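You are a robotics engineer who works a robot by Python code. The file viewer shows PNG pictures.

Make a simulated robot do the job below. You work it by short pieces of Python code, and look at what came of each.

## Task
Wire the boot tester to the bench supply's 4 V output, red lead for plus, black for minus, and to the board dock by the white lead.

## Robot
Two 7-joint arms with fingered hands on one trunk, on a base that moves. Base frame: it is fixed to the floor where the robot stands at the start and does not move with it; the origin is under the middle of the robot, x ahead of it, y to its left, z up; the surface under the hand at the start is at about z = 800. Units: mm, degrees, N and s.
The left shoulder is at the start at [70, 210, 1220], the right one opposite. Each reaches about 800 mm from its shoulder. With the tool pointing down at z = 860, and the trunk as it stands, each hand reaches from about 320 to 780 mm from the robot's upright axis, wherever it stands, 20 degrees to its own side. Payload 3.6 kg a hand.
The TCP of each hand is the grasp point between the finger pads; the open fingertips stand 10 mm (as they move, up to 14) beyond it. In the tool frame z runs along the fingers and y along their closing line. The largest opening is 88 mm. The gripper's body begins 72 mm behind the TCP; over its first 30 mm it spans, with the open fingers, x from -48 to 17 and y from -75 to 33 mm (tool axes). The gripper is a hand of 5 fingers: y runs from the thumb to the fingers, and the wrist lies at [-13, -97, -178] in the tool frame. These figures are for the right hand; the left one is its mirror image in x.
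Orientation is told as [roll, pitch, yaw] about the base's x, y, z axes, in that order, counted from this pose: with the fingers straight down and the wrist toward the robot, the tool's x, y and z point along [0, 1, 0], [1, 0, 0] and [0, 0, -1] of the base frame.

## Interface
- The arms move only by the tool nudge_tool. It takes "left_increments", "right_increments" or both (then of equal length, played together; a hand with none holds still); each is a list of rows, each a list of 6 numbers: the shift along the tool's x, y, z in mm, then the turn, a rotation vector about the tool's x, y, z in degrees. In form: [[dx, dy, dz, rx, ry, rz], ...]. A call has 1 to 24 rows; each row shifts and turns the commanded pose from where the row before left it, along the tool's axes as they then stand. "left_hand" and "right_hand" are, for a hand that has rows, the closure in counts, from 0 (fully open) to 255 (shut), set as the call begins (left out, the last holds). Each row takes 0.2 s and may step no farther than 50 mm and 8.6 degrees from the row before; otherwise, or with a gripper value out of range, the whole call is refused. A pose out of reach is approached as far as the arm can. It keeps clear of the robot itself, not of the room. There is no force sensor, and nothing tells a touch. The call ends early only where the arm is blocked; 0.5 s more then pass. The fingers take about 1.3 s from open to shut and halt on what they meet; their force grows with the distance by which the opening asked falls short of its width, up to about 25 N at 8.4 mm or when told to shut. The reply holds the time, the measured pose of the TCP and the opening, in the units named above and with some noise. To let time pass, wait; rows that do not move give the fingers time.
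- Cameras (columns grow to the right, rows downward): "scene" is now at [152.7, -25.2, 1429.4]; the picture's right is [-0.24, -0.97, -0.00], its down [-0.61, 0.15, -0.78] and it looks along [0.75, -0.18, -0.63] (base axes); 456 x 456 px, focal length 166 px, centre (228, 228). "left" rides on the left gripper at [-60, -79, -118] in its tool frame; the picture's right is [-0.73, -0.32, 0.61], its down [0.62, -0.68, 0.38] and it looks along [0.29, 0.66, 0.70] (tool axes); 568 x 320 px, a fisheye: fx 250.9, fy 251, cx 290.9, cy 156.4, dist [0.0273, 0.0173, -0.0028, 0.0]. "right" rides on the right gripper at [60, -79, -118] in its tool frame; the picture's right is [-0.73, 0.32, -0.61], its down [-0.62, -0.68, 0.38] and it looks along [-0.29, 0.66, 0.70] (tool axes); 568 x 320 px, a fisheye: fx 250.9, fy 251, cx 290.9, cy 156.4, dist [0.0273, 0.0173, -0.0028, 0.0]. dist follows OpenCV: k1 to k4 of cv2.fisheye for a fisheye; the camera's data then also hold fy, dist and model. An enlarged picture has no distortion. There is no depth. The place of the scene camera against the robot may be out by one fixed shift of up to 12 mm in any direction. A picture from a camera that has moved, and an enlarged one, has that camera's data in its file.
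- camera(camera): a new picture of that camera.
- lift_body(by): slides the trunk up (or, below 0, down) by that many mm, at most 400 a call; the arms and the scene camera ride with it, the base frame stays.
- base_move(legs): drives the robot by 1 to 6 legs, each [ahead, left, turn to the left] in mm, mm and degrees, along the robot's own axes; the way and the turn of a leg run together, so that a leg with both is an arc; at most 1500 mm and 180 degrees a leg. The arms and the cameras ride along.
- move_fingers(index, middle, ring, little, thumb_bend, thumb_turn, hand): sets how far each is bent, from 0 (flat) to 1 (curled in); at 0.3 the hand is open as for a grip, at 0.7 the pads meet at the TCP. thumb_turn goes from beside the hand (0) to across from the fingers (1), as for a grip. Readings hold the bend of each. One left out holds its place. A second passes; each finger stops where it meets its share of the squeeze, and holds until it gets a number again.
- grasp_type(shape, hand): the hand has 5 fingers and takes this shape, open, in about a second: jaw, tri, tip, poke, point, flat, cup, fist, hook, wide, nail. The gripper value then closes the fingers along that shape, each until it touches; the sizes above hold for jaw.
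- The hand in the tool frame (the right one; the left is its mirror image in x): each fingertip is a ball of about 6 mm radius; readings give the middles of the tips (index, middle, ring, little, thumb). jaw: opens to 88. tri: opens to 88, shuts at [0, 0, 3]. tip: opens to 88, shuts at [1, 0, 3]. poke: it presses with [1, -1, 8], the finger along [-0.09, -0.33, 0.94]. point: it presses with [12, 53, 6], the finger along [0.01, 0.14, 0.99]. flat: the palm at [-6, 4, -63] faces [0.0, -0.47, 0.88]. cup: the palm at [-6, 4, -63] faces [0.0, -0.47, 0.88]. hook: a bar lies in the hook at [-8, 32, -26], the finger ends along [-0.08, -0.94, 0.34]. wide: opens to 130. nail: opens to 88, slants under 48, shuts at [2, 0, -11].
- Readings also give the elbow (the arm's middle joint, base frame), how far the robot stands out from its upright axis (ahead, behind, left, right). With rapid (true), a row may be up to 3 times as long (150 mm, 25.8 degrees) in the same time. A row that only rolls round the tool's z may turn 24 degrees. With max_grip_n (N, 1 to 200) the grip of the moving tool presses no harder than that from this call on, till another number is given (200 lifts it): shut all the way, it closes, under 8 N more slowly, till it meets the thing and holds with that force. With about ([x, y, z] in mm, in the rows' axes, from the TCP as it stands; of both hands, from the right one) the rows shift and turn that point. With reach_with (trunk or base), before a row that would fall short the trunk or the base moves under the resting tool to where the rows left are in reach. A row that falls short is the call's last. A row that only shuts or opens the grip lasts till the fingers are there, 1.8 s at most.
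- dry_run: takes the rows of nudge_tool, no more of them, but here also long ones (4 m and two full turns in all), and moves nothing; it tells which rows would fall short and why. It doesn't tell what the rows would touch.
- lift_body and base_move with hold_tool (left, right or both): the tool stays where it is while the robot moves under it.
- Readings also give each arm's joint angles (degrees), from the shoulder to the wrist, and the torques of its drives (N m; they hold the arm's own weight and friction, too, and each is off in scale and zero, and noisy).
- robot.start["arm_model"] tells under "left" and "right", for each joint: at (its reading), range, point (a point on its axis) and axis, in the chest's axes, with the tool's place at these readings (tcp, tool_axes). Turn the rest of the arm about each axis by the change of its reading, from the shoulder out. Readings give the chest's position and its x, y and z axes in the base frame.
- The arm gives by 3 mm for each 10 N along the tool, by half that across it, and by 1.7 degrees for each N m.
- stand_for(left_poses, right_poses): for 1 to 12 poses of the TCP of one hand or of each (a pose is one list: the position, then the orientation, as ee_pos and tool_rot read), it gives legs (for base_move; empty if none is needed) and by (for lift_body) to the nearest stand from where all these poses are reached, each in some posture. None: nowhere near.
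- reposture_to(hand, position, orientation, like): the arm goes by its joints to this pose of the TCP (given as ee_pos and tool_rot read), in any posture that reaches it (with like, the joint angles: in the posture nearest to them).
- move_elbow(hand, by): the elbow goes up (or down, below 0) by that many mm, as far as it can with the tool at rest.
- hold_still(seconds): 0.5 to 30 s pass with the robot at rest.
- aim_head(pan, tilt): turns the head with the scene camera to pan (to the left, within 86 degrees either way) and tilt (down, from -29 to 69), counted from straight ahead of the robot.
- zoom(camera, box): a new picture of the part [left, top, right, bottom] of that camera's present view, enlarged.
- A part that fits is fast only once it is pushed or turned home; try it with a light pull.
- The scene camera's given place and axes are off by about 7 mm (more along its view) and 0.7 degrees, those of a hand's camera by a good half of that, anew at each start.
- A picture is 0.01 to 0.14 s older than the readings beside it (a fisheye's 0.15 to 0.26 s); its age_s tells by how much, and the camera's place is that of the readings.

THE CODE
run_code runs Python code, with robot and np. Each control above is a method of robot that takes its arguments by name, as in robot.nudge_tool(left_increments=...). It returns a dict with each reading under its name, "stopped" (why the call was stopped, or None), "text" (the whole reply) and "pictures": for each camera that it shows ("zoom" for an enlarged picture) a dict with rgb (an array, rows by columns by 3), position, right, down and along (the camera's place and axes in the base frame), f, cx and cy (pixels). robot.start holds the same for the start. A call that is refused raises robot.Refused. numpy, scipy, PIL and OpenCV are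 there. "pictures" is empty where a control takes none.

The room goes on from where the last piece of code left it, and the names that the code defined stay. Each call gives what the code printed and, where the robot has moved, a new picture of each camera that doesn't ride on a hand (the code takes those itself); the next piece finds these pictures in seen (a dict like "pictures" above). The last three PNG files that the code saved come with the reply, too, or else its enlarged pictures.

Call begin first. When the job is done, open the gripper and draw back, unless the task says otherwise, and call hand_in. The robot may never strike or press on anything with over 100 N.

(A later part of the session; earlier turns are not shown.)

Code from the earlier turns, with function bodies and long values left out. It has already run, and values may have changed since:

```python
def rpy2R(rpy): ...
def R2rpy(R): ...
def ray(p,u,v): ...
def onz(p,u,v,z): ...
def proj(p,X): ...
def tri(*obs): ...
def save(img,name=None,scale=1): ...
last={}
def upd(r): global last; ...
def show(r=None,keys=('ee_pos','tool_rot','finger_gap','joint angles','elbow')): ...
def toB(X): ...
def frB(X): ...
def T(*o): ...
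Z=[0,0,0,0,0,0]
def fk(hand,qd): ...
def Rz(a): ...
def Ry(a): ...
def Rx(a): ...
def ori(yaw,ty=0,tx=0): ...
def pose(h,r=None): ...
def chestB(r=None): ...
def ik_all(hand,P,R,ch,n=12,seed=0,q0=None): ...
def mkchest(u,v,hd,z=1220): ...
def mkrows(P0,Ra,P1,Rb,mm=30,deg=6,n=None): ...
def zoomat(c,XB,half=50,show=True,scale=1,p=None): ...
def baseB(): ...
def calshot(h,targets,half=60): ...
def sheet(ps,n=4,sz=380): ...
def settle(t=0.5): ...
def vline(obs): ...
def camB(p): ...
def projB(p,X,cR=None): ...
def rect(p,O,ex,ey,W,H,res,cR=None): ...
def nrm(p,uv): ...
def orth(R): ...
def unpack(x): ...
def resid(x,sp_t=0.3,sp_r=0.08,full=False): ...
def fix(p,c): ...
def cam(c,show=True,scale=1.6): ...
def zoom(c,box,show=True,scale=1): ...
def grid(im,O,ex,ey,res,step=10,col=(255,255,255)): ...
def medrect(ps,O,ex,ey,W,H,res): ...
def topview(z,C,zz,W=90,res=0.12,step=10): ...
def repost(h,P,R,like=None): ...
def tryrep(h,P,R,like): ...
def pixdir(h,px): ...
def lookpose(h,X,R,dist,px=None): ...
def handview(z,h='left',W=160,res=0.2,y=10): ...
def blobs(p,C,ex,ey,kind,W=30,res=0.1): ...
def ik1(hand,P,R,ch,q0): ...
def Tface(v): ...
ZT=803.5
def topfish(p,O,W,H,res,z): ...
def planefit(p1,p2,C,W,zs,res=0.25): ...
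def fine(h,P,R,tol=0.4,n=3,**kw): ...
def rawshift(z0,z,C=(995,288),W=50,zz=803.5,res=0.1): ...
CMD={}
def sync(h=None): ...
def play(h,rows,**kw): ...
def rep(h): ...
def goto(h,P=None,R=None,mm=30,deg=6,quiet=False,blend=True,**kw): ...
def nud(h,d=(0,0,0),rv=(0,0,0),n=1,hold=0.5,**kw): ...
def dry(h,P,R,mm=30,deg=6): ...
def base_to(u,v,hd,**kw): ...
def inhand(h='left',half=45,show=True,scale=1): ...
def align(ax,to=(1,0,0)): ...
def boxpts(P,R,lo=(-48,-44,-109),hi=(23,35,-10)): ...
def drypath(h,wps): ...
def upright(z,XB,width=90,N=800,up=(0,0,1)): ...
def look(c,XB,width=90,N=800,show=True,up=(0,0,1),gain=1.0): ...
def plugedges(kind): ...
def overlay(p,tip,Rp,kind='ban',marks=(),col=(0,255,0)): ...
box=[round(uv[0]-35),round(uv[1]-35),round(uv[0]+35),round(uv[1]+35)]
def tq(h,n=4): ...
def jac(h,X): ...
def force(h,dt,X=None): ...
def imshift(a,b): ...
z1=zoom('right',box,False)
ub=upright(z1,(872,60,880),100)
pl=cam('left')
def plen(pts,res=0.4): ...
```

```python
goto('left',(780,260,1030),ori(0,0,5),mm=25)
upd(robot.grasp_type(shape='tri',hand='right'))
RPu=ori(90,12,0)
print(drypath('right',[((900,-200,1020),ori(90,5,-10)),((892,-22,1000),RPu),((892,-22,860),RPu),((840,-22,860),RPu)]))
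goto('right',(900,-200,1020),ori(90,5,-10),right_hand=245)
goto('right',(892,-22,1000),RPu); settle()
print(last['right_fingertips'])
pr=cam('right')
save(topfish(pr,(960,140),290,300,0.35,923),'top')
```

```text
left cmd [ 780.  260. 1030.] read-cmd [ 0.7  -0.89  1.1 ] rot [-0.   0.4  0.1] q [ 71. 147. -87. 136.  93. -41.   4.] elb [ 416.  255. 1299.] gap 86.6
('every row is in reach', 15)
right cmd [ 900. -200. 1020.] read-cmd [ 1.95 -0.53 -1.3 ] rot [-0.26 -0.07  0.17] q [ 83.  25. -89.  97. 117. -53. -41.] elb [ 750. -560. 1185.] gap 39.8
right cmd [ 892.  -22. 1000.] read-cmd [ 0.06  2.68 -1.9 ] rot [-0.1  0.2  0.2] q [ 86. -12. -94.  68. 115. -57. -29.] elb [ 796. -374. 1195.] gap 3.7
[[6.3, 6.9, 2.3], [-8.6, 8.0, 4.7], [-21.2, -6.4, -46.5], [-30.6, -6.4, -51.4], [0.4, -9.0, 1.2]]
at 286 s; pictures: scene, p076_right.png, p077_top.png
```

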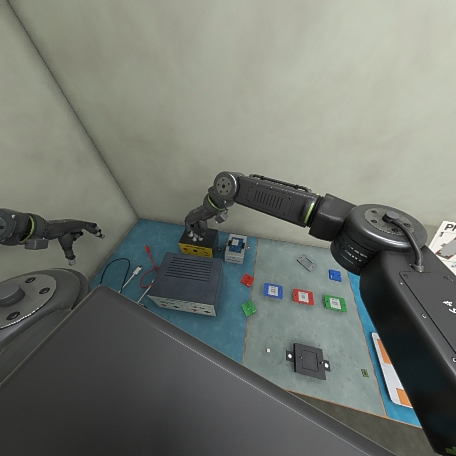

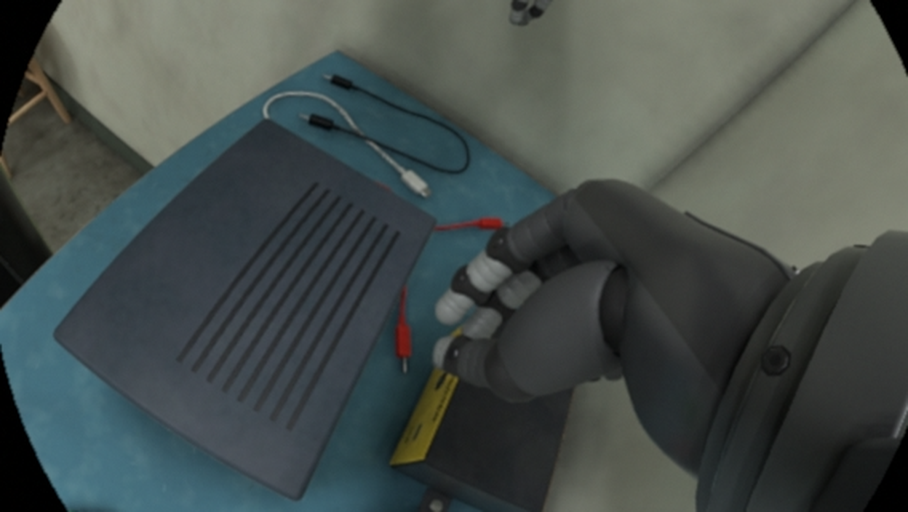

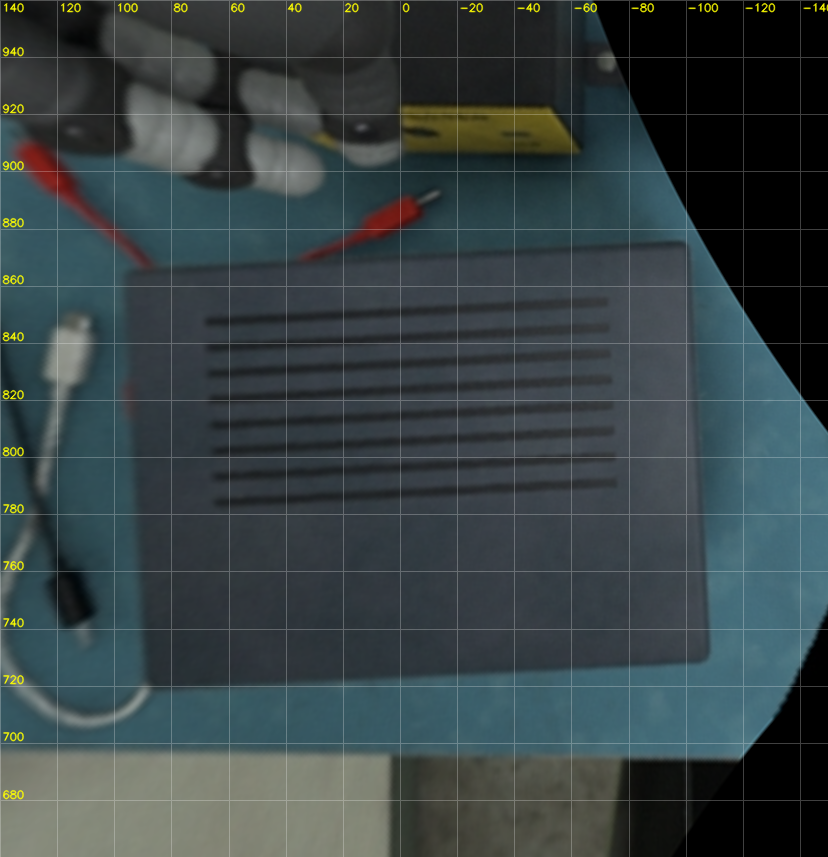

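```python
goto('right',(888,-22,920),RPu,mm=15,quiet=True)
goto('right',(888,-22,864),RPu,mm=8); settle()
t0=tq('right',2)
upd(robot.aim_head(pan=15,tilt=50))
for i in range(4):
    nud('right',(-4,0,0),n=2); t1=tq('right',1); P=pose('right')[0]
    print(i,'cmd',CMD['right'][0],'read-cmd',P-CMD['right'][0],'F',force('right',t1-t0),last['right_fingertips'][0])
ul=look('left',(800,95,860),220)
pr=cam('right')
```

```text
right cmd [888. -22. 864.] read-cmd [ 1.29  0.37 -0.8 ] rot [-0.   0.1  0.2] q [ 65. -14. -93.  58. 101. -55. -39.] elb [ 772. -352. 1097.] gap 3.8
0 cmd [884.52 -21.85 863.68] read-cmd [-0.63 -0.73  0.52] F [-4.    0.04 -0.46] [6.3, 6.9, 2.3]
1 cmd [880.52 -21.85 863.68] read-cmd [ 4.49 -0.31  0.52] F [-13.58  -1.94  -0.95] [6.3, 8.1, 3.0]
2 cmd [876.52 -21.85 863.68] read-cmd [7.93 0.33 1.22] F [-21.48  -1.46  -0.03] [7.0, 7.3, 2.8]
3 cmd [872.52 -21.85 863.68] read-cmd [7.51 0.17 0.52] F [-22.31  -1.08   0.12] [7.0, 7.1, 3.1]
at 300 s; pictures: scene, p078_uleft.png, p079_right.png
```

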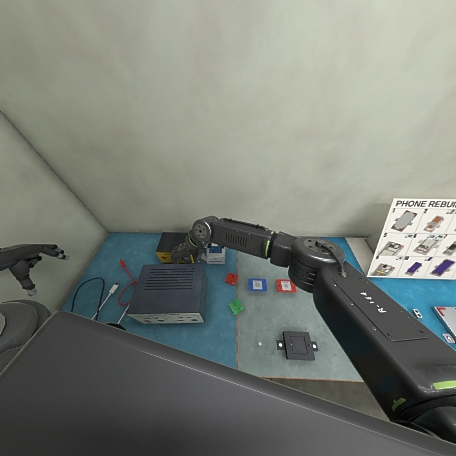

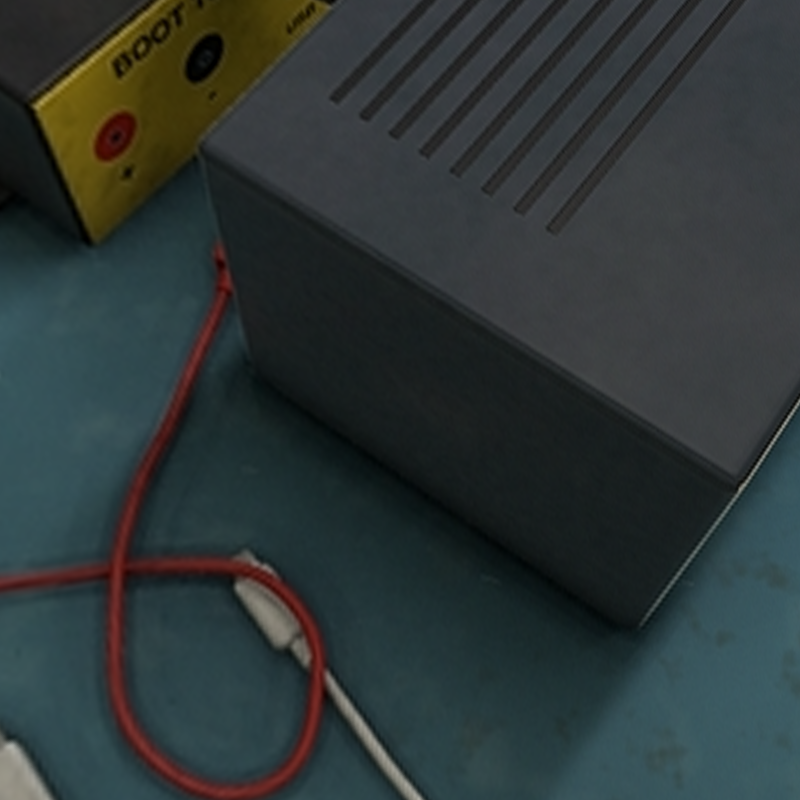

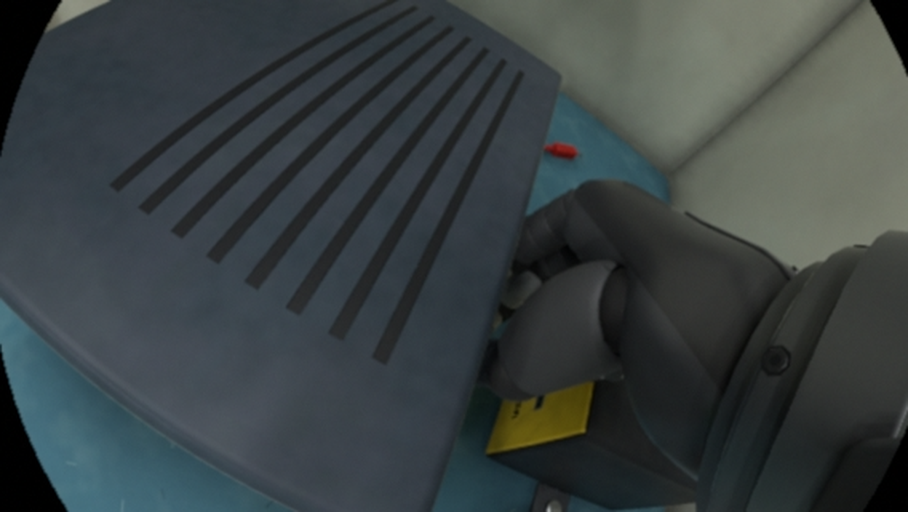

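```python
for i in range(3):
    nud('right',(-6,0,0),n=3); t1=tq('right',1); P=pose('right')[0]
    print(i,'cmd',CMD['right'][0],'read-cmd',P-CMD['right'][0],'F',force('right',t1-t0),last['right_fingertips'][0])
pl=cam('left',False); save(topfish(pl,(920,140),290,270,0.35,923),'top')
pr=cam('right',False); save(topfish(pr,(920,140),290,270,0.35,923),'top')
```

```text
0 cmd [866.52 -21.85 863.68] read-cmd [ 8.18 -2.14  0.42] F [-23.23   2.29  -1.04] [7.5, 7.2, 3.2]
1 cmd [860.52 -21.85 863.68] read-cmd [ 7.73 -1.46  1.02] F [-24.02   2.88  -1.13] [7.3, 8.0, 2.6]
2 cmd [854.52 -21.85 863.68] read-cmd [ 9.74 -2.2   1.32] F [-25.64   1.71  -0.56] [7.2, 8.3, 3.9]
at 307 s; pictures: scene, p080_top.png, p081_top.png
```

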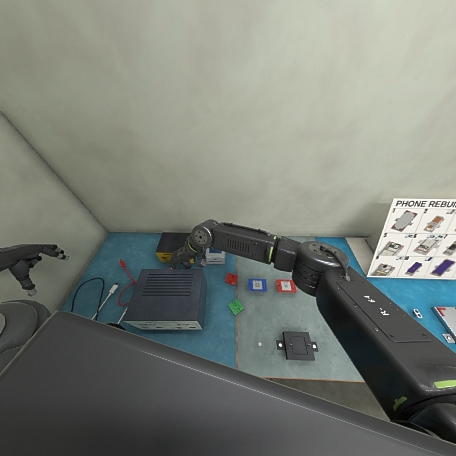

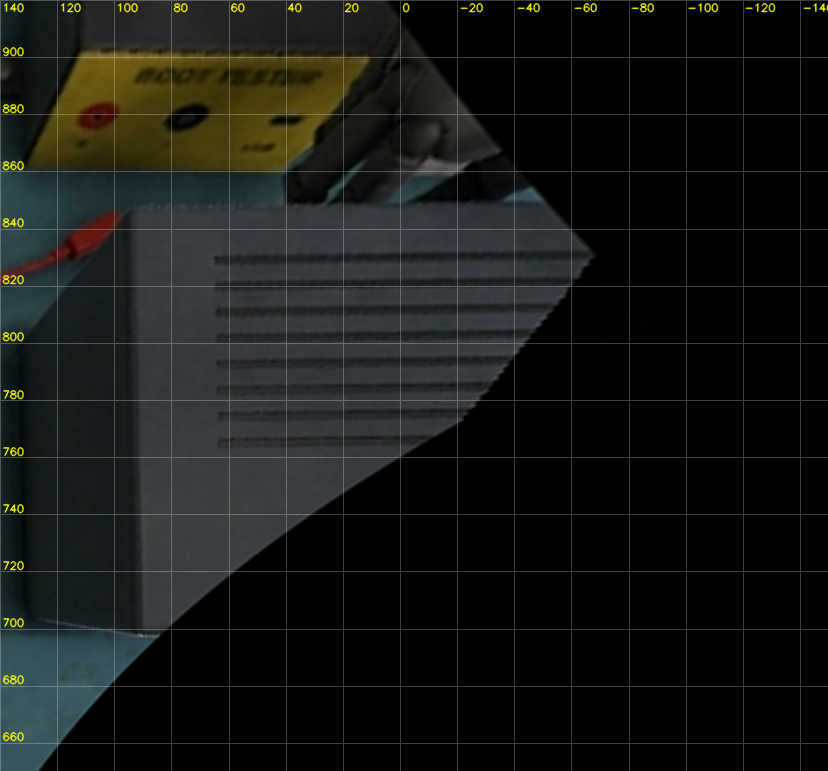

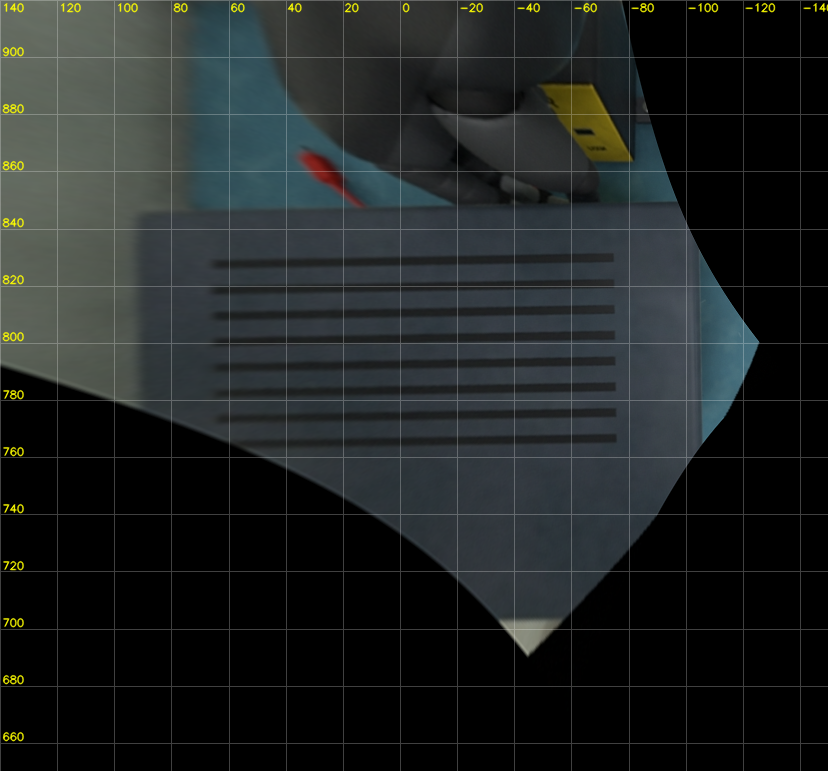

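```python
for i in range(2):
    nud('right',(-7,0,0),n=3); t1=tq('right',1); P=pose('right')[0]
    print(i,'cmd',CMD['right'][0],'read-cmd',P-CMD['right'][0],'F',force('right',t1-t0),last['right_fingertips'][0])
nud('right',(22,0,0),n=6); rep('right')
goto('right',(865,-22,1000),RPu,mm=20); settle()
pr=cam('right'); save(topfish(pr,(960,140),290,300,0.35,923),'top')
```

```text
0 cmd [847.52 -21.85 863.68] read-cmd [ 8.42 -0.51 -0.68] F [-23.82   2.87   0.1 ] [8.4, 8.4, 3.2]
1 cmd [840.52 -21.85 863.68] read-cmd [ 9.04 -2.57  1.72] F [-24.99   3.08  -0.15] [7.1, 8.1, 3.5]
right cmd [862.52 -21.85 863.68] read-cmd [-1.5  -0.96  0.32] rot [ 0.1   0.06 -0.18] q [ 63. -10. -92.  67.  93. -55. -31.] elb [ 767. -373. 1084.] gap 4.2
right cmd [ 865.  -22. 1000.] read-cmd [-2.01 -1.25  0.8 ] rot [ 0.1 -0.1 -0.1] q [ 79.  -8. -86.  78. 101. -61. -19.] elb [ 796. -392. 1163.] gap 4.2
at 315 s; pictures: scene, p082_right.png, p083_top.png
```

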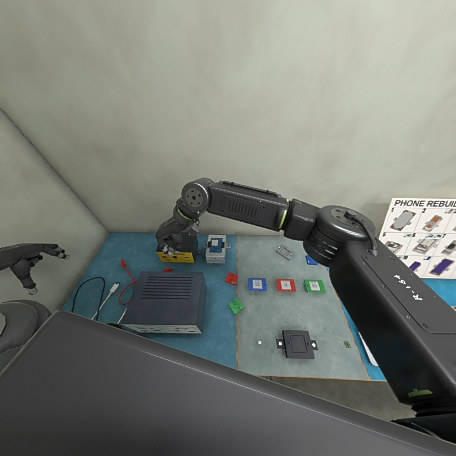

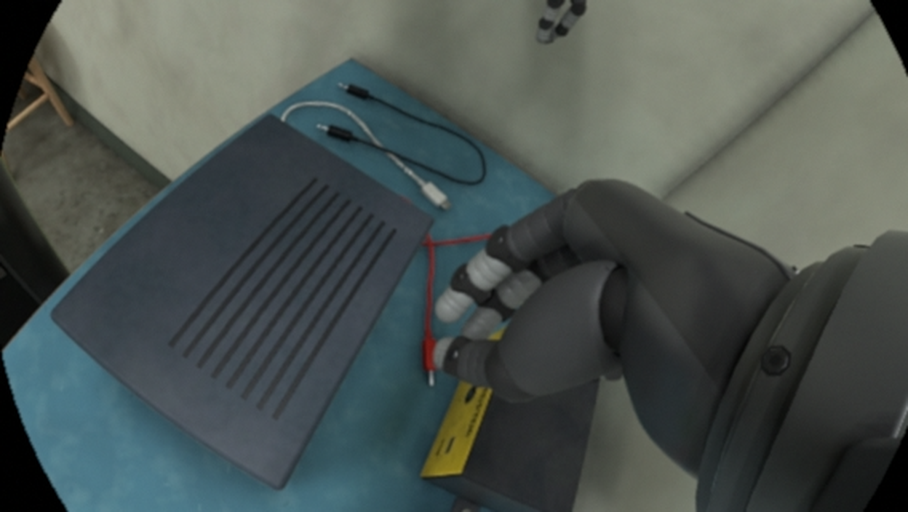

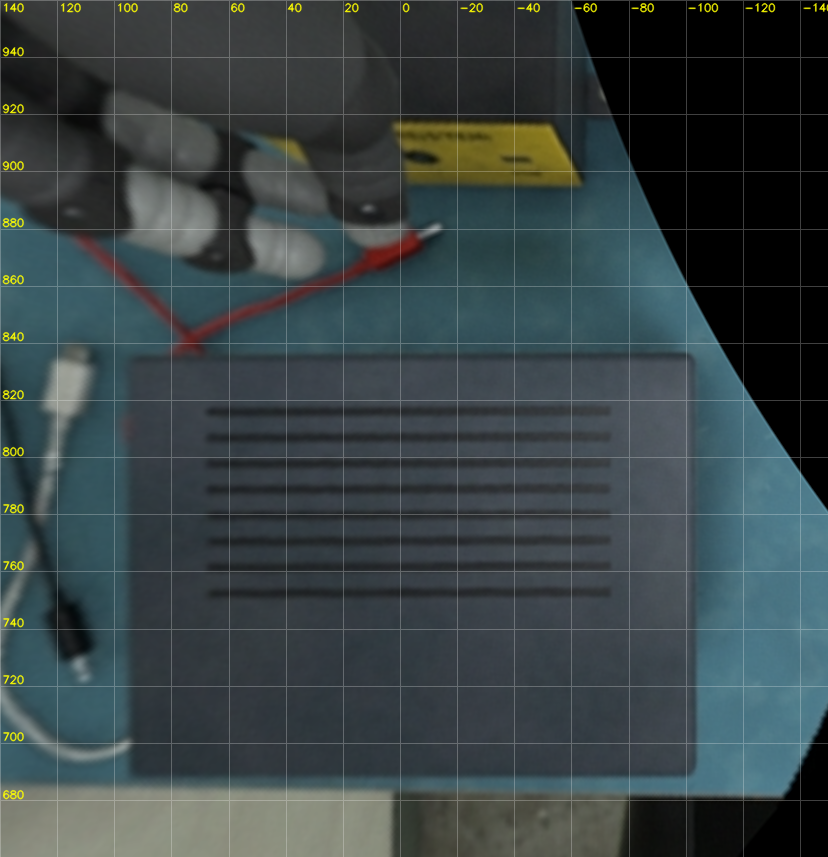

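```python
goto('right',(860,-380,1080),ori(60,0,-15),mm=30)
def ikbest(h,P,R,ch,seeds):
    o=[ik1(h,P,R,ch,np.array(s_,float)) for s_ in seeds]; return o
SEED=[(70,50,-90,60,70,-50,110),(70,5,-130,60,100,-60,120),(70,0,100,50,-110,-56,54)]
tasks=[('r1',(930,252,811),ori(128)),('T+',(905,71,846),ori(89,-5)),('T-',(905,29,846),ori(89,-5)),('TU',(905,-17,846),ori(89,-5)),('DC',(912,-130,846),ori(89,-5)),('S+',(660,-35,846),ori(90,-8)),('S-',(660,-77,846),ori(90,-8))]
for st in [(310,-430,0,1130),(310,-430,0,1250),(460,-265,0,1300),(460,-265,25,1250),(460,-265,45,1250),(200,-500,20,1220)]:
    ch=mkchest(*st); print('stand',st)
    for nm,P,R in tasks:
        print('  ',nm,' | '.join(f"{np.round(q_).astype(int)} e{e:.0f} m{m:.0f} {np.round(el).astype(int)}" for q_,e,m,el in ikbest('left',P,R,ch,SEED[::2])))
```

```text
right cmd [ 860. -380. 1080.] read-cmd [-2.97  0.08 -0.2 ] rot [ 0.05  0.08 -0.07] q [ 76.  67. -72. 126. 105. -47. -21.] elb [ 569. -689. 1197.] gap 4.2
stand (310, -430, 0, 1130)
   r1 [  76   38 -107   11   73  -64  110] e85 m9 [ 626  -51 1061] | [  74   28   85   11 -111  -60   98] e85 m9 [ 626  -51 1061]
   T+ [  95   48 -123   63   68  -72  115] e0 m9 [ 601   -7 1134] | [ 73  -9  82  63 -95 -55  45] e0 m14 [ 673 -239 1047]
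   T- [  99   45 -129   68   71  -74  122] e0 m7 [ 610  -19 1148] | [ 67 -15  71  68 -87 -62  47] e0 m8 [ 660 -270 1021]
   TU [ 102   40 -133   73   75  -75  129] e0 m6 [ 624  -37 1161] | [ 60 -19  60  73 -82 -69  50] e0 m4 [ 643 -296  997]
   DC [ 104   24 -140   74   86  -76  140] e0 m5 [ 660 -110 1181] | [ 49 -23  36  73 -73 -81  63] e17 m0 [ 609 -323  957]
   S+ [-42 127   3 136  57 -74 172] e0 m0 [ 523   24 1250] | [119 -21 147 136  -4 -17 -82] e0 m0 [ 644 -313 1251]
   S- [-50 125  16 137  60 -81 172] e7 m0 [ 535   27 1228] | [120 -23 147 138 -25 -19 -61] e24 m0 [ 637 -324 1256]
stand (310, -430, 0, 1250)
   r1 [ 63  37 -93  11  63 -52 117] e113 m9 [ 609  -57 1129] | [  62   26   87   11 -108  -48  104] e113 m9 [ 609  -57 1129]
   T+ [  70   40 -104   43   57  -65  113] e0 m16 [ 612  -42 1160] | [ 59  -1  73  43 -88 -52  62] e0 m22 [ 644 -194 1100]
   T- [  74   39 -111   51   60  -67  121] e0 m14 [ 619  -46 1172] | [ 57  -8  70  51 -86 -54  62] e0 m15 [ 640 -234 1090]
   TU [  78   36 -118   57   63  -70  129] e0 m11 [ 631  -59 1182] | [ 60 -16  78  57 -95 -51  64] e0 m7 [ 641 -276 1103]
   DC [  83   22 -128   58   73  -73  140] e0 m8 [ 664 -124 1195] | [  84  -23  131   58 -163  -38   99] e0 m0 [ 664 -318 1201]
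   S+ [  92   64 -145  121   39  -81  171] e0 m0 [ 528   49 1233] | [ 94 -20 147 121   8 -22 -79] e0 m0 [ 671 -310 1248]
   S- [  91   60 -142  123   43  -81  172] e13 m0 [ 547   37 1231] | [ 95 -23 147 123  -7 -23 -63] e22 m0 [ 666 -324 1253]
stand (460, -265, 0, 1300)
   r1 [  63   37 -117   34   84  -73  137] e0 m8 [ 753  111 1172] | [  56    5   94   34 -111  -64  101] e0 m17 [ 778    5 1132]
   T+ [  79   43 -130   96   52  -78  165] e0 m3 [ 758  140 1237] | [  90  -23  147   97 -164   -2   95] e12 m0 [ 815 -159 1274]
   T- [  81   35 -134   96   57  -78  170] e0 m2 [ 783  107 1242] | [  89  -23  147   91 -153  -10   84] e37 m0 [ 815 -159 1273]
   TU [  80   30 -131   95   60  -81  172] e3 m0 [ 797   78 1233] | [  88  -23  147   83 -152  -22   83] e64 m0 [ 814 -159 1268]
   DC [  81    9 -133   82   76  -81  172] e12 m0 [ 826  -27 1231] | [  56  -23  119   10 -164  -81  126] e89 m0 [ 762 -150 1127]
   S+ [ 15  69 -87 135   9 -81 172] e73 m0 [ 564  223 1169] | [ 71 -23 147 136 -12 -67 -54] e105 m0 [ 792 -159 1185]
   S- [ 15  64 -87 134   9 -81 172] e87 m0 [ 571  210 1146] | [ 71 -23 147 136 -17 -71 -52] e132 m0 [ 792 -159 1185]
stand (460, -265, 25, 1250)
   r1 [  67    2 -109   11   70  -75  124] e26 m6 [ 691   58 1122] | [  66   -8   99   11 -135  -69  114] e26 m9 [ 691   58 1122]
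   T+ [  88    8 -134   80   67  -74  151] e0 m7 [ 700  103 1222] | [  63  -23  113    2 -164  -81  105] e70 m0 [ 703  -21 1108]
   T- [  89    1 -136   80   71  -74  155] e0 m7 [ 714   73 1226] | [  64  -23  120    2 -164  -81  102] e76 m0 [ 704  -24 1109]
   TU [  89   -6 -136   78   76  -75  158] e0 m6 [ 727   38 1227] | [  65  -23  129    2 -164  -81   99] e92 m0 [ 705  -27 1111]
   DC [  85  -22 -135   66   83  -81  159] e0 m0 [ 736  -50 1206] | [  65  -23  147    2 -162  -79   91] e145 m0 [ 705  -34 1109]
   S+ [  85   25 -134  128   55  -81  172] e66 m0 [ 643  174 1207] | [ 85 -23 147 138 -27 -81 -76] e157 m0 [ 734  -20 1201]
   S- [  85   13 -132  122   66  -81  172] e77 m0 [ 683  126 1207] | [ 85 -23 147 138 -33 -81 -74] e183 m0 [ 734  -20 1202]
stand (460, -265, 45, 1250)
   r1 [ 65 -16 -94  11  46 -67 123] e75 m7 [ 620   36 1128] | [ 59 -22  12  11 -58 -66 113] e75 m1 [ 620   36 1128]
   T+ [  76  -16 -122   52   60  -76  129] e0 m5 [ 629   51 1166] | [  67  -23  146    2 -164  -58   71] e106 m0 [ 613   39 1115]
   T- [  76  -20 -123   52   61  -78  133] e0 m3 [ 637   30 1167] | [  66  -23  147    2 -158  -59   67] e132 m0 [ 612   37 1111]
   TU [  74  -23 -121   54   60  -81  137] e5 m0 [ 641   13 1163] | [  65  -23  147    2 -150  -60   62] e161 m0 [ 609   34 1105]
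   DC [  69  -23 -113   64   50  -81  143] e46 m0 [ 636    5 1141] | [  59  -23  147    2 -131  -57   48] e229 m0 [ 598   23 1081]
   S+ [  89   -5 -134  116   62  -81  172] e39 m0 [ 604  115 1226] | [  53  -23  139    2 -164  -81   77] e231 m0 [ 585   14 1060]
   S- [  89  -14 -133  112   69  -81  172] e48 m0 [ 630   73 1226] | [  52  -23  146    2 -164  -81   74] e248 m0 [ 582    7 1053]
stand (200, -500, 20, 1220)
   r1 [ 70  17 -91  11  47 -40 121] e247 m9 [ 436 -122 1119] | [  69    6   78   11 -109  -34  105] e247 m9 [ 436 -122 1119]
   T+ [ 71   8 -86  11  39 -41  98] e116 m9 [ 460 -168 1121] | [  70   -3   83   11 -118  -34   84] e116 m9 [ 460 -168 1121]
   T- [ 71   5 -87  11  40 -44 100] e105 m9 [ 466 -184 1121] | [  71   -6   86   11 -123  -36   87] e105 m9 [ 466 -184 1121]
   TU [ 71   1 -93  11  45 -47 102] e94 m9 [ 472 -202 1121] | [  70  -10   79   11 -117  -40   89] e94 m9 [ 472 -202 1121]
   DC [  72   -8 -103   11   53  -53  109] e84 m9 [ 481 -249 1123] | [  69  -19   70   11 -112  -47   96] e84 m4 [ 481 -249 1122]
   S+ [  87   33 -124   81   56  -72  138] e0 m9 [ 394  -50 1190] | [  99  -23  147   80 -164  -11   77] e13 m0 [ 498 -278 1240]
   S- [  90   27 -129   84   59  -73  145] e0 m8 [ 414  -68 1202] | [  97  -23  147   74 -163  -22   76] e38 m0 [ 498 -278 1233]
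at 319 s; pictures: scene
```

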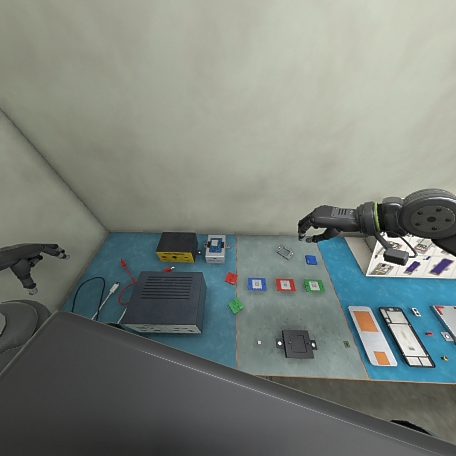

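```python
goto('right',(820,-450,1080),ori(30,0,-10),mm=30)
goto('left',(880,160,1030),ori(10,0,0),mm=30)
base_to(440,-255,0)
def lift(by,**kw):
    upd(robot.lift_body(by=by,**kw)); settle(); sync(); print('chest',chestB()[0],'L',pose('left')[0],'R',pose('right')[0])
lift(70)
upd(robot.aim_head(pan=35,tilt=50))
rep('left')
Rg=ori(128,0,-3)
print(drypath('left',[((900,200,1000),ori(60)),((925,248,900),Rg),((925,248,811),Rg)]))
```

```text
right cmd [ 820. -450. 1080.] read-cmd [-2.72 -0.09 -2.2 ] rot [-0.06 -0.49 -0.05] q [ 77.  84. -72. 140.  80. -48.  18.] elb [ 480. -703. 1214.] gap 4.2
NOTE ['left hand out of reach, approached as far as the arm can: row 4 (row 4: joint 4 at its end (1 is at the shoulder); short by 18.0 mm and 2.0 degrees)']
resync; was [ 880.  160. 1030.] now [ 846.39  193.36 1031.5 ]
left cmd [ 846.39  193.36 1031.5 ] read-cmd [0. 0. 0.] rot [0. 0. 0.] q [ 71. 131. -82. 144.  66. -48.  46.] elb [ 490.  297. 1282.] gap 86.6
base (array([ 436.6 , -253.99]), 0.0) L [ 712.3   188.49 1031.7 ] R [ 837.75 -442.86 1079.9 ] [440.0, 267.0, 525.0, 578.0]
chest [ 439.09 -253.8  1288.7 ] L [ 713.9   188.77 1101.5 ] R [ 837.76 -443.18 1148.6 ]
left cmd [ 713.9   188.77 1101.5 ] read-cmd [0.09 0.04 0.1 ] rot [0. 0. 0.] q [ 71. 131. -82. 144.  67. -48.  46.] elb [ 342.  207. 1351.] gap 86.6
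('every row is in reach', 18)
at 328 s; pictures: scene
```

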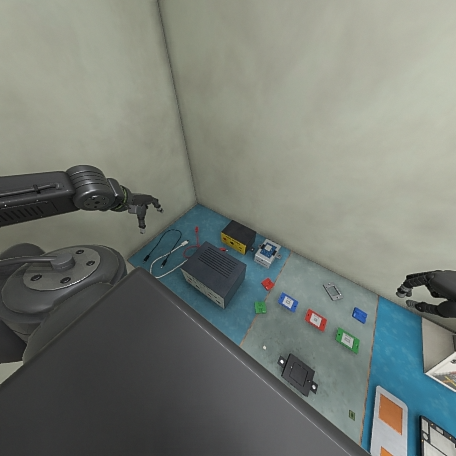

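```python
goto('left',(900,200,1000),ori(60),left_hand=165)
goto('left',(925,248,880),Rg,mm=20); settle()
pl=cam('left')
z=zoomat('left',(930,252,809),55,False); save(topview(z,(930,250),ZT+5.5,90,0.12),'red')
```

```text
left cmd [ 900.  200. 1000.] read-cmd [ 0.24  2.07 -2.  ] rot [-0.17  0.1   0.  ] q [ 67.  79. -86. 110.  42. -79. 102.] elb [ 589.  253. 1264.] gap 31.2
left cmd [925. 248. 880.] read-cmd [ 1.24  1.05 -0.5 ] rot [-0.05 -0.42  0.09] q [  79.   42. -128.   52.   86.  -81.  144.] elb [ 744.  145. 1231.] gap 31.3
at 335 s; pictures: scene, p084_left.png, p085_red.png
```

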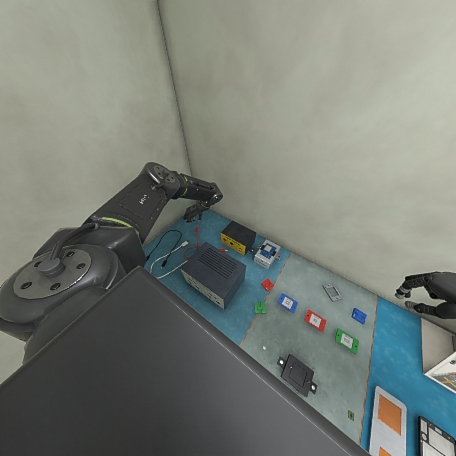

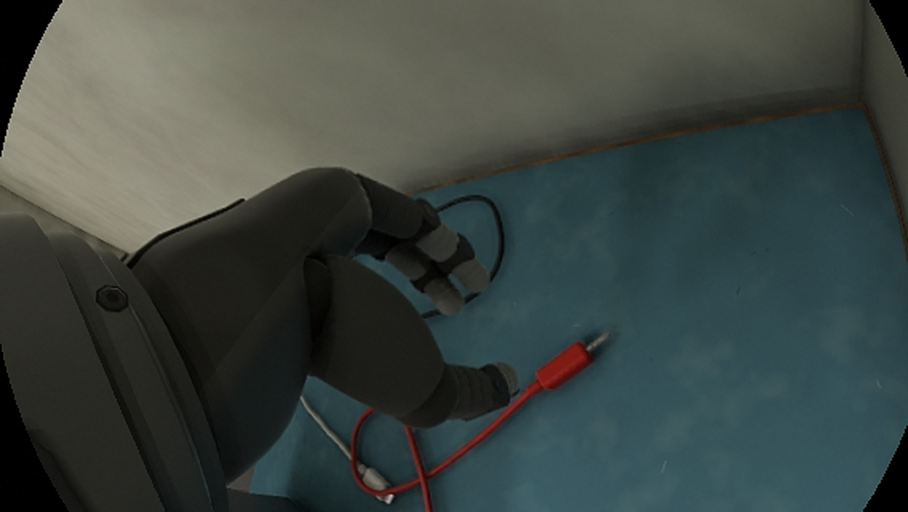

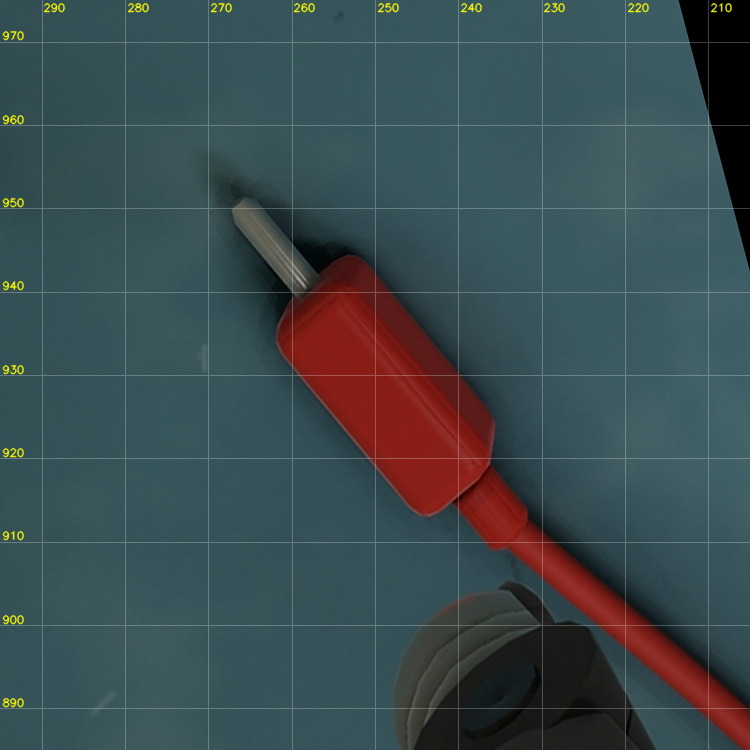

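```python
def gpose(tip,hd,back,tx=-3,ty=0):
    d=np.array([np.cos(np.radians(hd)),np.sin(np.radians(hd))]); return np.array(tip[:2])-back*d, ori(hd+90,ty,tx)
G,Rg=gpose((951.0,266.5),39.6,32)
print(dry('left',(*G,810),Rg))
goto('left',(*G,830),Rg,mm=12); settle()
t0=tq('left',2)
for zz in (818,814,812,810.5):
    goto('left',(*G,zz),mm=4,quiet=True,blend=False); t1=tq('left',1); print(zz,pose('left')[0]-CMD['left'][0],'F',force('left',t1-t0),last['left_fingertips'][:2],last['left_fingertips'][4])
z=zoomat('left',(*G,809),50,True)
```

```text
every row is in reach
left cmd [926.34 246.1  830.  ] read-cmd [-1.8   1.78  1.2 ] rot [-0.06  0.08  0.21] q [  68.   34. -124.   34.   88.  -78.  139.] elb [ 749.  108. 1179.] gap 31.3
818 [ 0.71 -1.23 -1.  ] F [0.14 0.3  0.05] [[-7.8, 21.5, 2.8], [7.4, 20.6, 3.5]] [0.1, -22.1, 2.1]
814 [-0.93 -0.57  1.7 ] F [-0.13  0.58  0.12] [[-7.8, 21.5, 2.8], [7.4, 20.6, 3.5]] [0.1, -22.1, 2.1]
812 [-1.19 -1.3   1.1 ] F [0.02 0.36 0.28] [[-7.8, 21.5, 2.8], [7.4, 20.6, 3.5]] [0.1, -22.1, 2.1]
810.5 [ 0.37 -0.61  1.8 ] F [-0.07  0.82  0.21] [[-7.8, 21.5, 2.8], [7.4, 20.6, 3.5]] [0.1, -22.1, 2.1]
at 343 s; pictures: scene, p086_zleft.png
```

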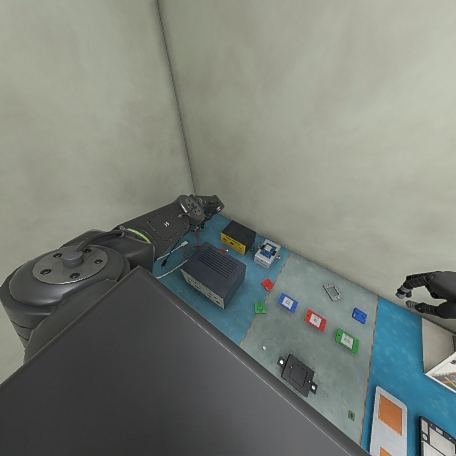

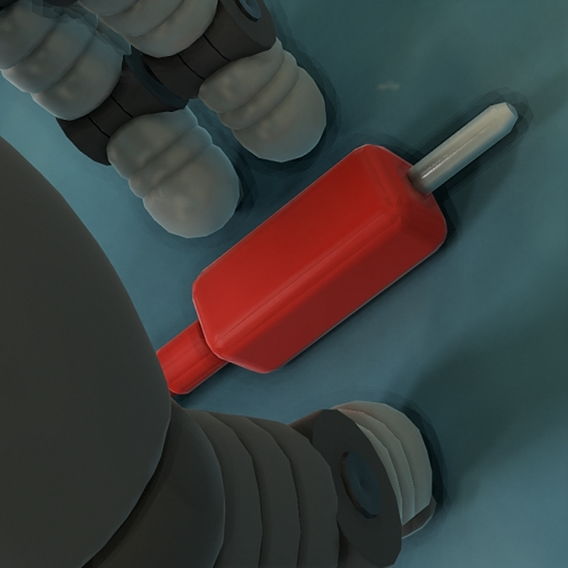

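```python
def touchdown(h,t0,step=1.0,n=6,thr=1.5):
    for i in range(n):
        nud(h,(0,0,-step),hold=0); t1=tq(h,2); F=force(h,t1-t0)
        print('cmd z',round(CMD[h][0][2],1),'read',pose(h)[0][2].round(1),'F',F,[last[h+'_fingertips'][j] for j in (0,1,4)])
        if F[2]<-thr: break
touchdown('left',t0)
z=zoomat('left',(*G,809),50,True)
```

```text
cmd z 809.5 read 812.6 F [ 0.23  0.27 -2.24] [[-7.8, 21.5, 2.8], [7.4, 20.6, 3.5], [-0.6, -21.7, 3.4]]
at 345 s; pictures: scene, p087_zleft.png
```

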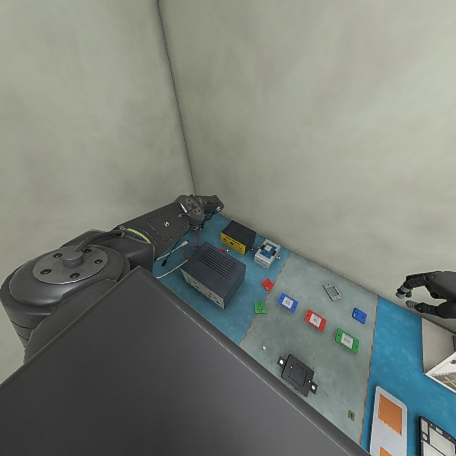

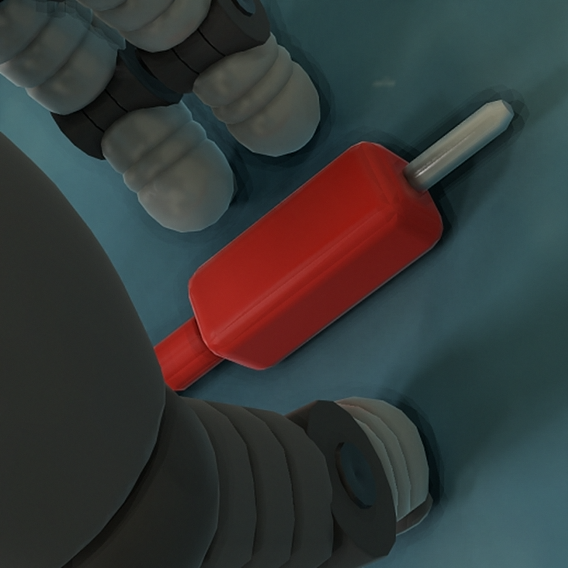

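```python
def ft(h='left'): return [last[h+'_fingertips'][j] for j in (0,1,4)],last[h+'_finger_gap']
nud('left',(0.6,0.5,0),hold=0)
play('left',[Z]*3,left_hand=205); settle(); print(ft())
play('left',[Z]*4,left_hand=255,max_grip_n=16); settle(); print(ft(),force('left',tq('left',1)-t0))
z=zoomat('left',(*G,809),50,True)
goto('left',(*G,860),mm=8); settle(); print(ft())
z=inhand(half=50)
settle(3); print(ft())
z=inhand(half=50)
```

```text
([[-7.5, 14.7, 3.0], [7.5, 14.2, 2.5], [0.0, -13.5, 2.3]], 17.3)
([[-7.3, 10.3, 3.1], [7.8, 8.6, 2.6], [0.3, -9.6, 1.9]], 8.7) [-0.88  1.56 -2.75]
left cmd [926.34 246.1  860.  ] read-cmd [-0.53 -0.2   0.7 ] rot [-0.05 -0.09  0.02] q [  75.   39. -126.   45.   87.  -80.  143.] elb [ 748.  131. 1207.] gap 8.7
([[-7.3, 10.3, 3.1], [7.8, 8.6, 2.6], [0.3, -9.6, 1.9]], 8.7)
([[-7.3, 10.3, 3.1], [7.8, 8.6, 2.6], [0.3, -9.6, 1.9]], 8.7)
at 356 s; pictures: scene, p088_zleft.png, p089_zleft.png, p090_zleft.png
```

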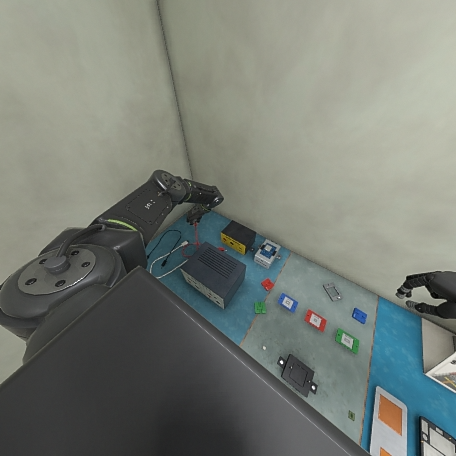

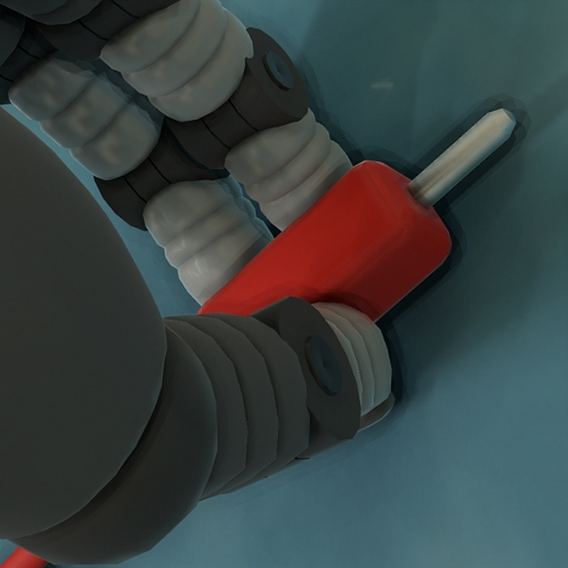

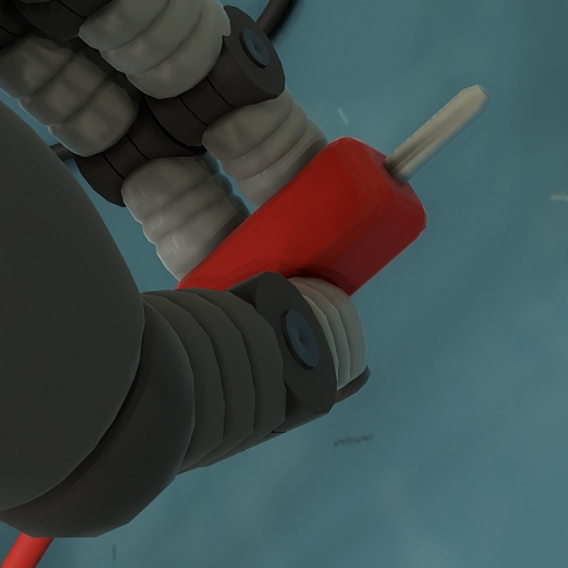

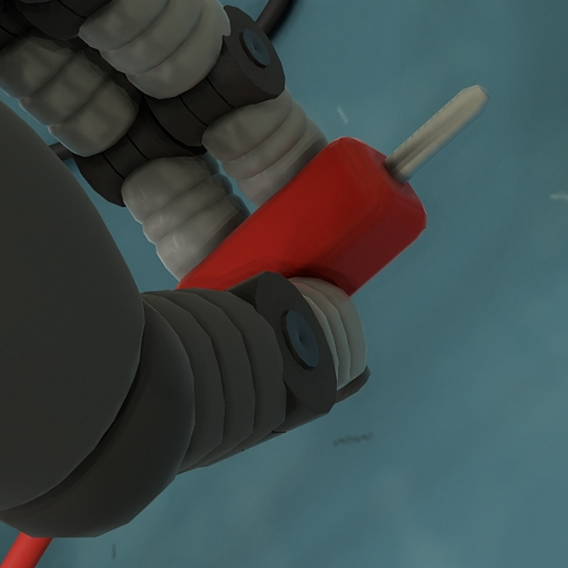

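```python
goto('left',(890,200,1000),ori(95,-10,-5),mm=20)
lift(100)
W=[((860,190,1200),ori(60,-35,-10)),((840,180,1310),ori(50,-50,-15)),((700,120,1310),ori(30,-55,-20))]
print(drypath('left',W[:2]),drypath('left',W))
zs=zoomat('scene',(860,170,880),70,True,1.8)
```

```text
NOTE ['left hand out of reach, approached as far as the arm can: row 7 (row 7: joint 3, 6 at its end (1 is at the shoulder); short by 8.0 mm and 2.0 degrees)']
resync; was [ 890.  200. 1000.] now [896.27 207.84 976.5 ]
left cmd [896.27 207.84 976.5 ] read-cmd [0. 0. 0.] rot [0. 0. 0.] q [ 109.   58. -145.  102.   62.  -81.  156.] elb [ 684.  206. 1330.] gap 8.5
chest [ 440.62 -253.33 1391.2 ] L [ 897.28  208.01 1077.  ] R [ 838.57 -442.77 1247.9 ]
('left hand would fall short: row 1, 2 (row 1: joint 3, 6 at its end (1 is at the shoulder); short by 13.0 mm and 4.0 degrees; another posture of the arm reaches the last pose; with reach_with the robot looks for a place from which the rows are in reach)', 9) ('left hand would fall short: row 1, 2, 10, 11, 12, 13 (row 1: joint 3, 6 at its end (1 is at the shoulder); short by 13.0 mm and 4.0 degrees; the last pose is in reach with the trunk moved by -200.0 mm; with reach_with the robot looks for a place from which the rows are in reach)', 13)
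at 360 s; pictures: scene, p091_zscene.png
```

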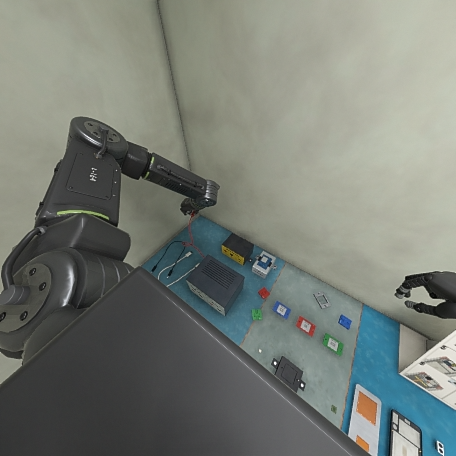

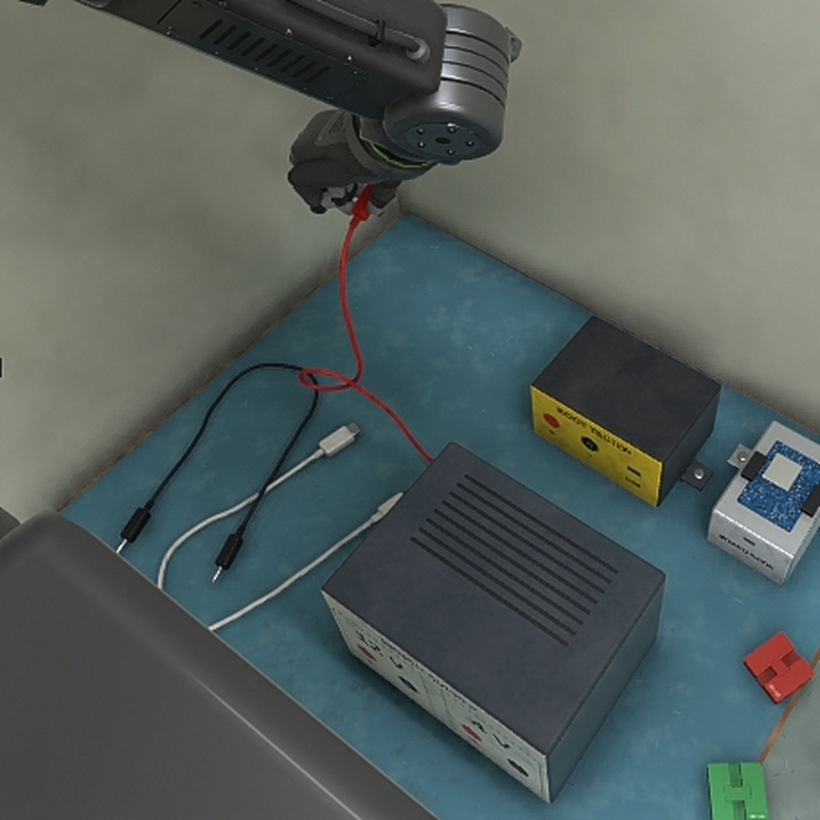

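```python
W=[((890,200,1090),ori(30,-15,-10)),((870,190,1200),ori(10,-35,-20)),((860,180,1310),ori(0,-45,-30))]
print(drypath('left',W))
for P,R in W:
    t=dry('left',P,R)
    if 'every' not in t: print(t); break
    goto('left',P,R,mm=12,deg=5)
settle(2); print(ft())
upd(robot.aim_head(pan=40,tilt=35))
zs=zoomat('scene',(860,170,1040),105,True,1.8)
```

```text
('every row is in reach', 16)
left cmd [ 890.  200. 1090.] read-cmd [ 0.2  -0.19 -0.3 ] rot [-0.1  -0.35 -0.26] q [ 105.   96. -134.  116.   19.  -37.   98.] elb [ 506.  263. 1373.] gap 8.6
left cmd [ 870.  190. 1200.] read-cmd [-0.53 -0.72 -0.5 ] rot [-0.1  -0.29 -0.35] q [ 47. 110. -77. 117.  67.   6.  62.] elb [ 452.  253. 1456.] gap 8.1
left cmd [ 860.  180. 1310.] read-cmd [-0.82  0.84 -0.4 ] rot [-0.03  0.1  -0.01] q [ 33. 124. -63. 119.  56.  24.  89.] elb [ 441.  227. 1530.] gap 8.0
([[-7.5, 9.3, 3.4], [9.7, 9.6, 3.3], [0.1, -10.6, 2.2]], 8.0)
at 373 s; pictures: scene, p092_zscene.png
```

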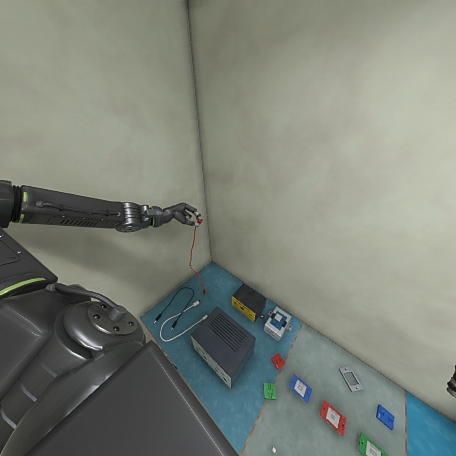

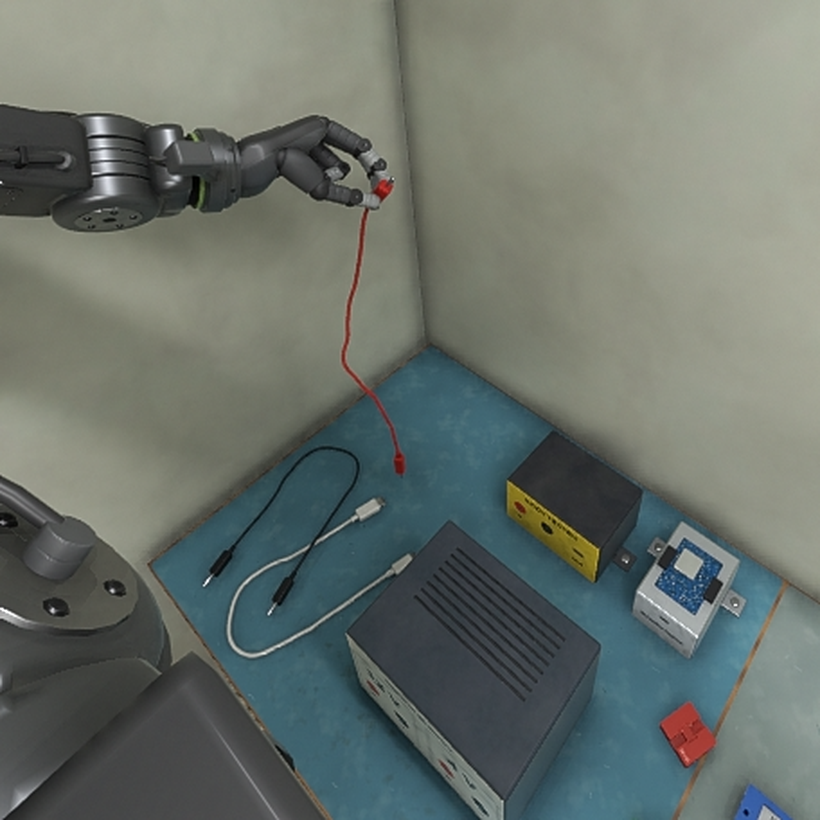

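```python
base_to(250,-300,0); settle(3)
upd(robot.aim_head(pan=35,tilt=40))
zs=zoomat('scene',(670,140,1000),105,True,1.8)
pl=cam('left'); print(ft())
```

```text
base (array([ 247.48, -298.43]), 0.10000000000000142) L [ 668.12  135.89 1310.9 ] R [ 648.68 -488.57 1248.7 ] [448.0, 267.0, 577.0, 578.0]
([[-5.6, 9.7, 2.6], [9.7, 9.6, 3.3], [0.9, -10.1, 2.1]], 7.7)
at 380 s; pictures: scene, p093_zscene.png, p094_left.png
```

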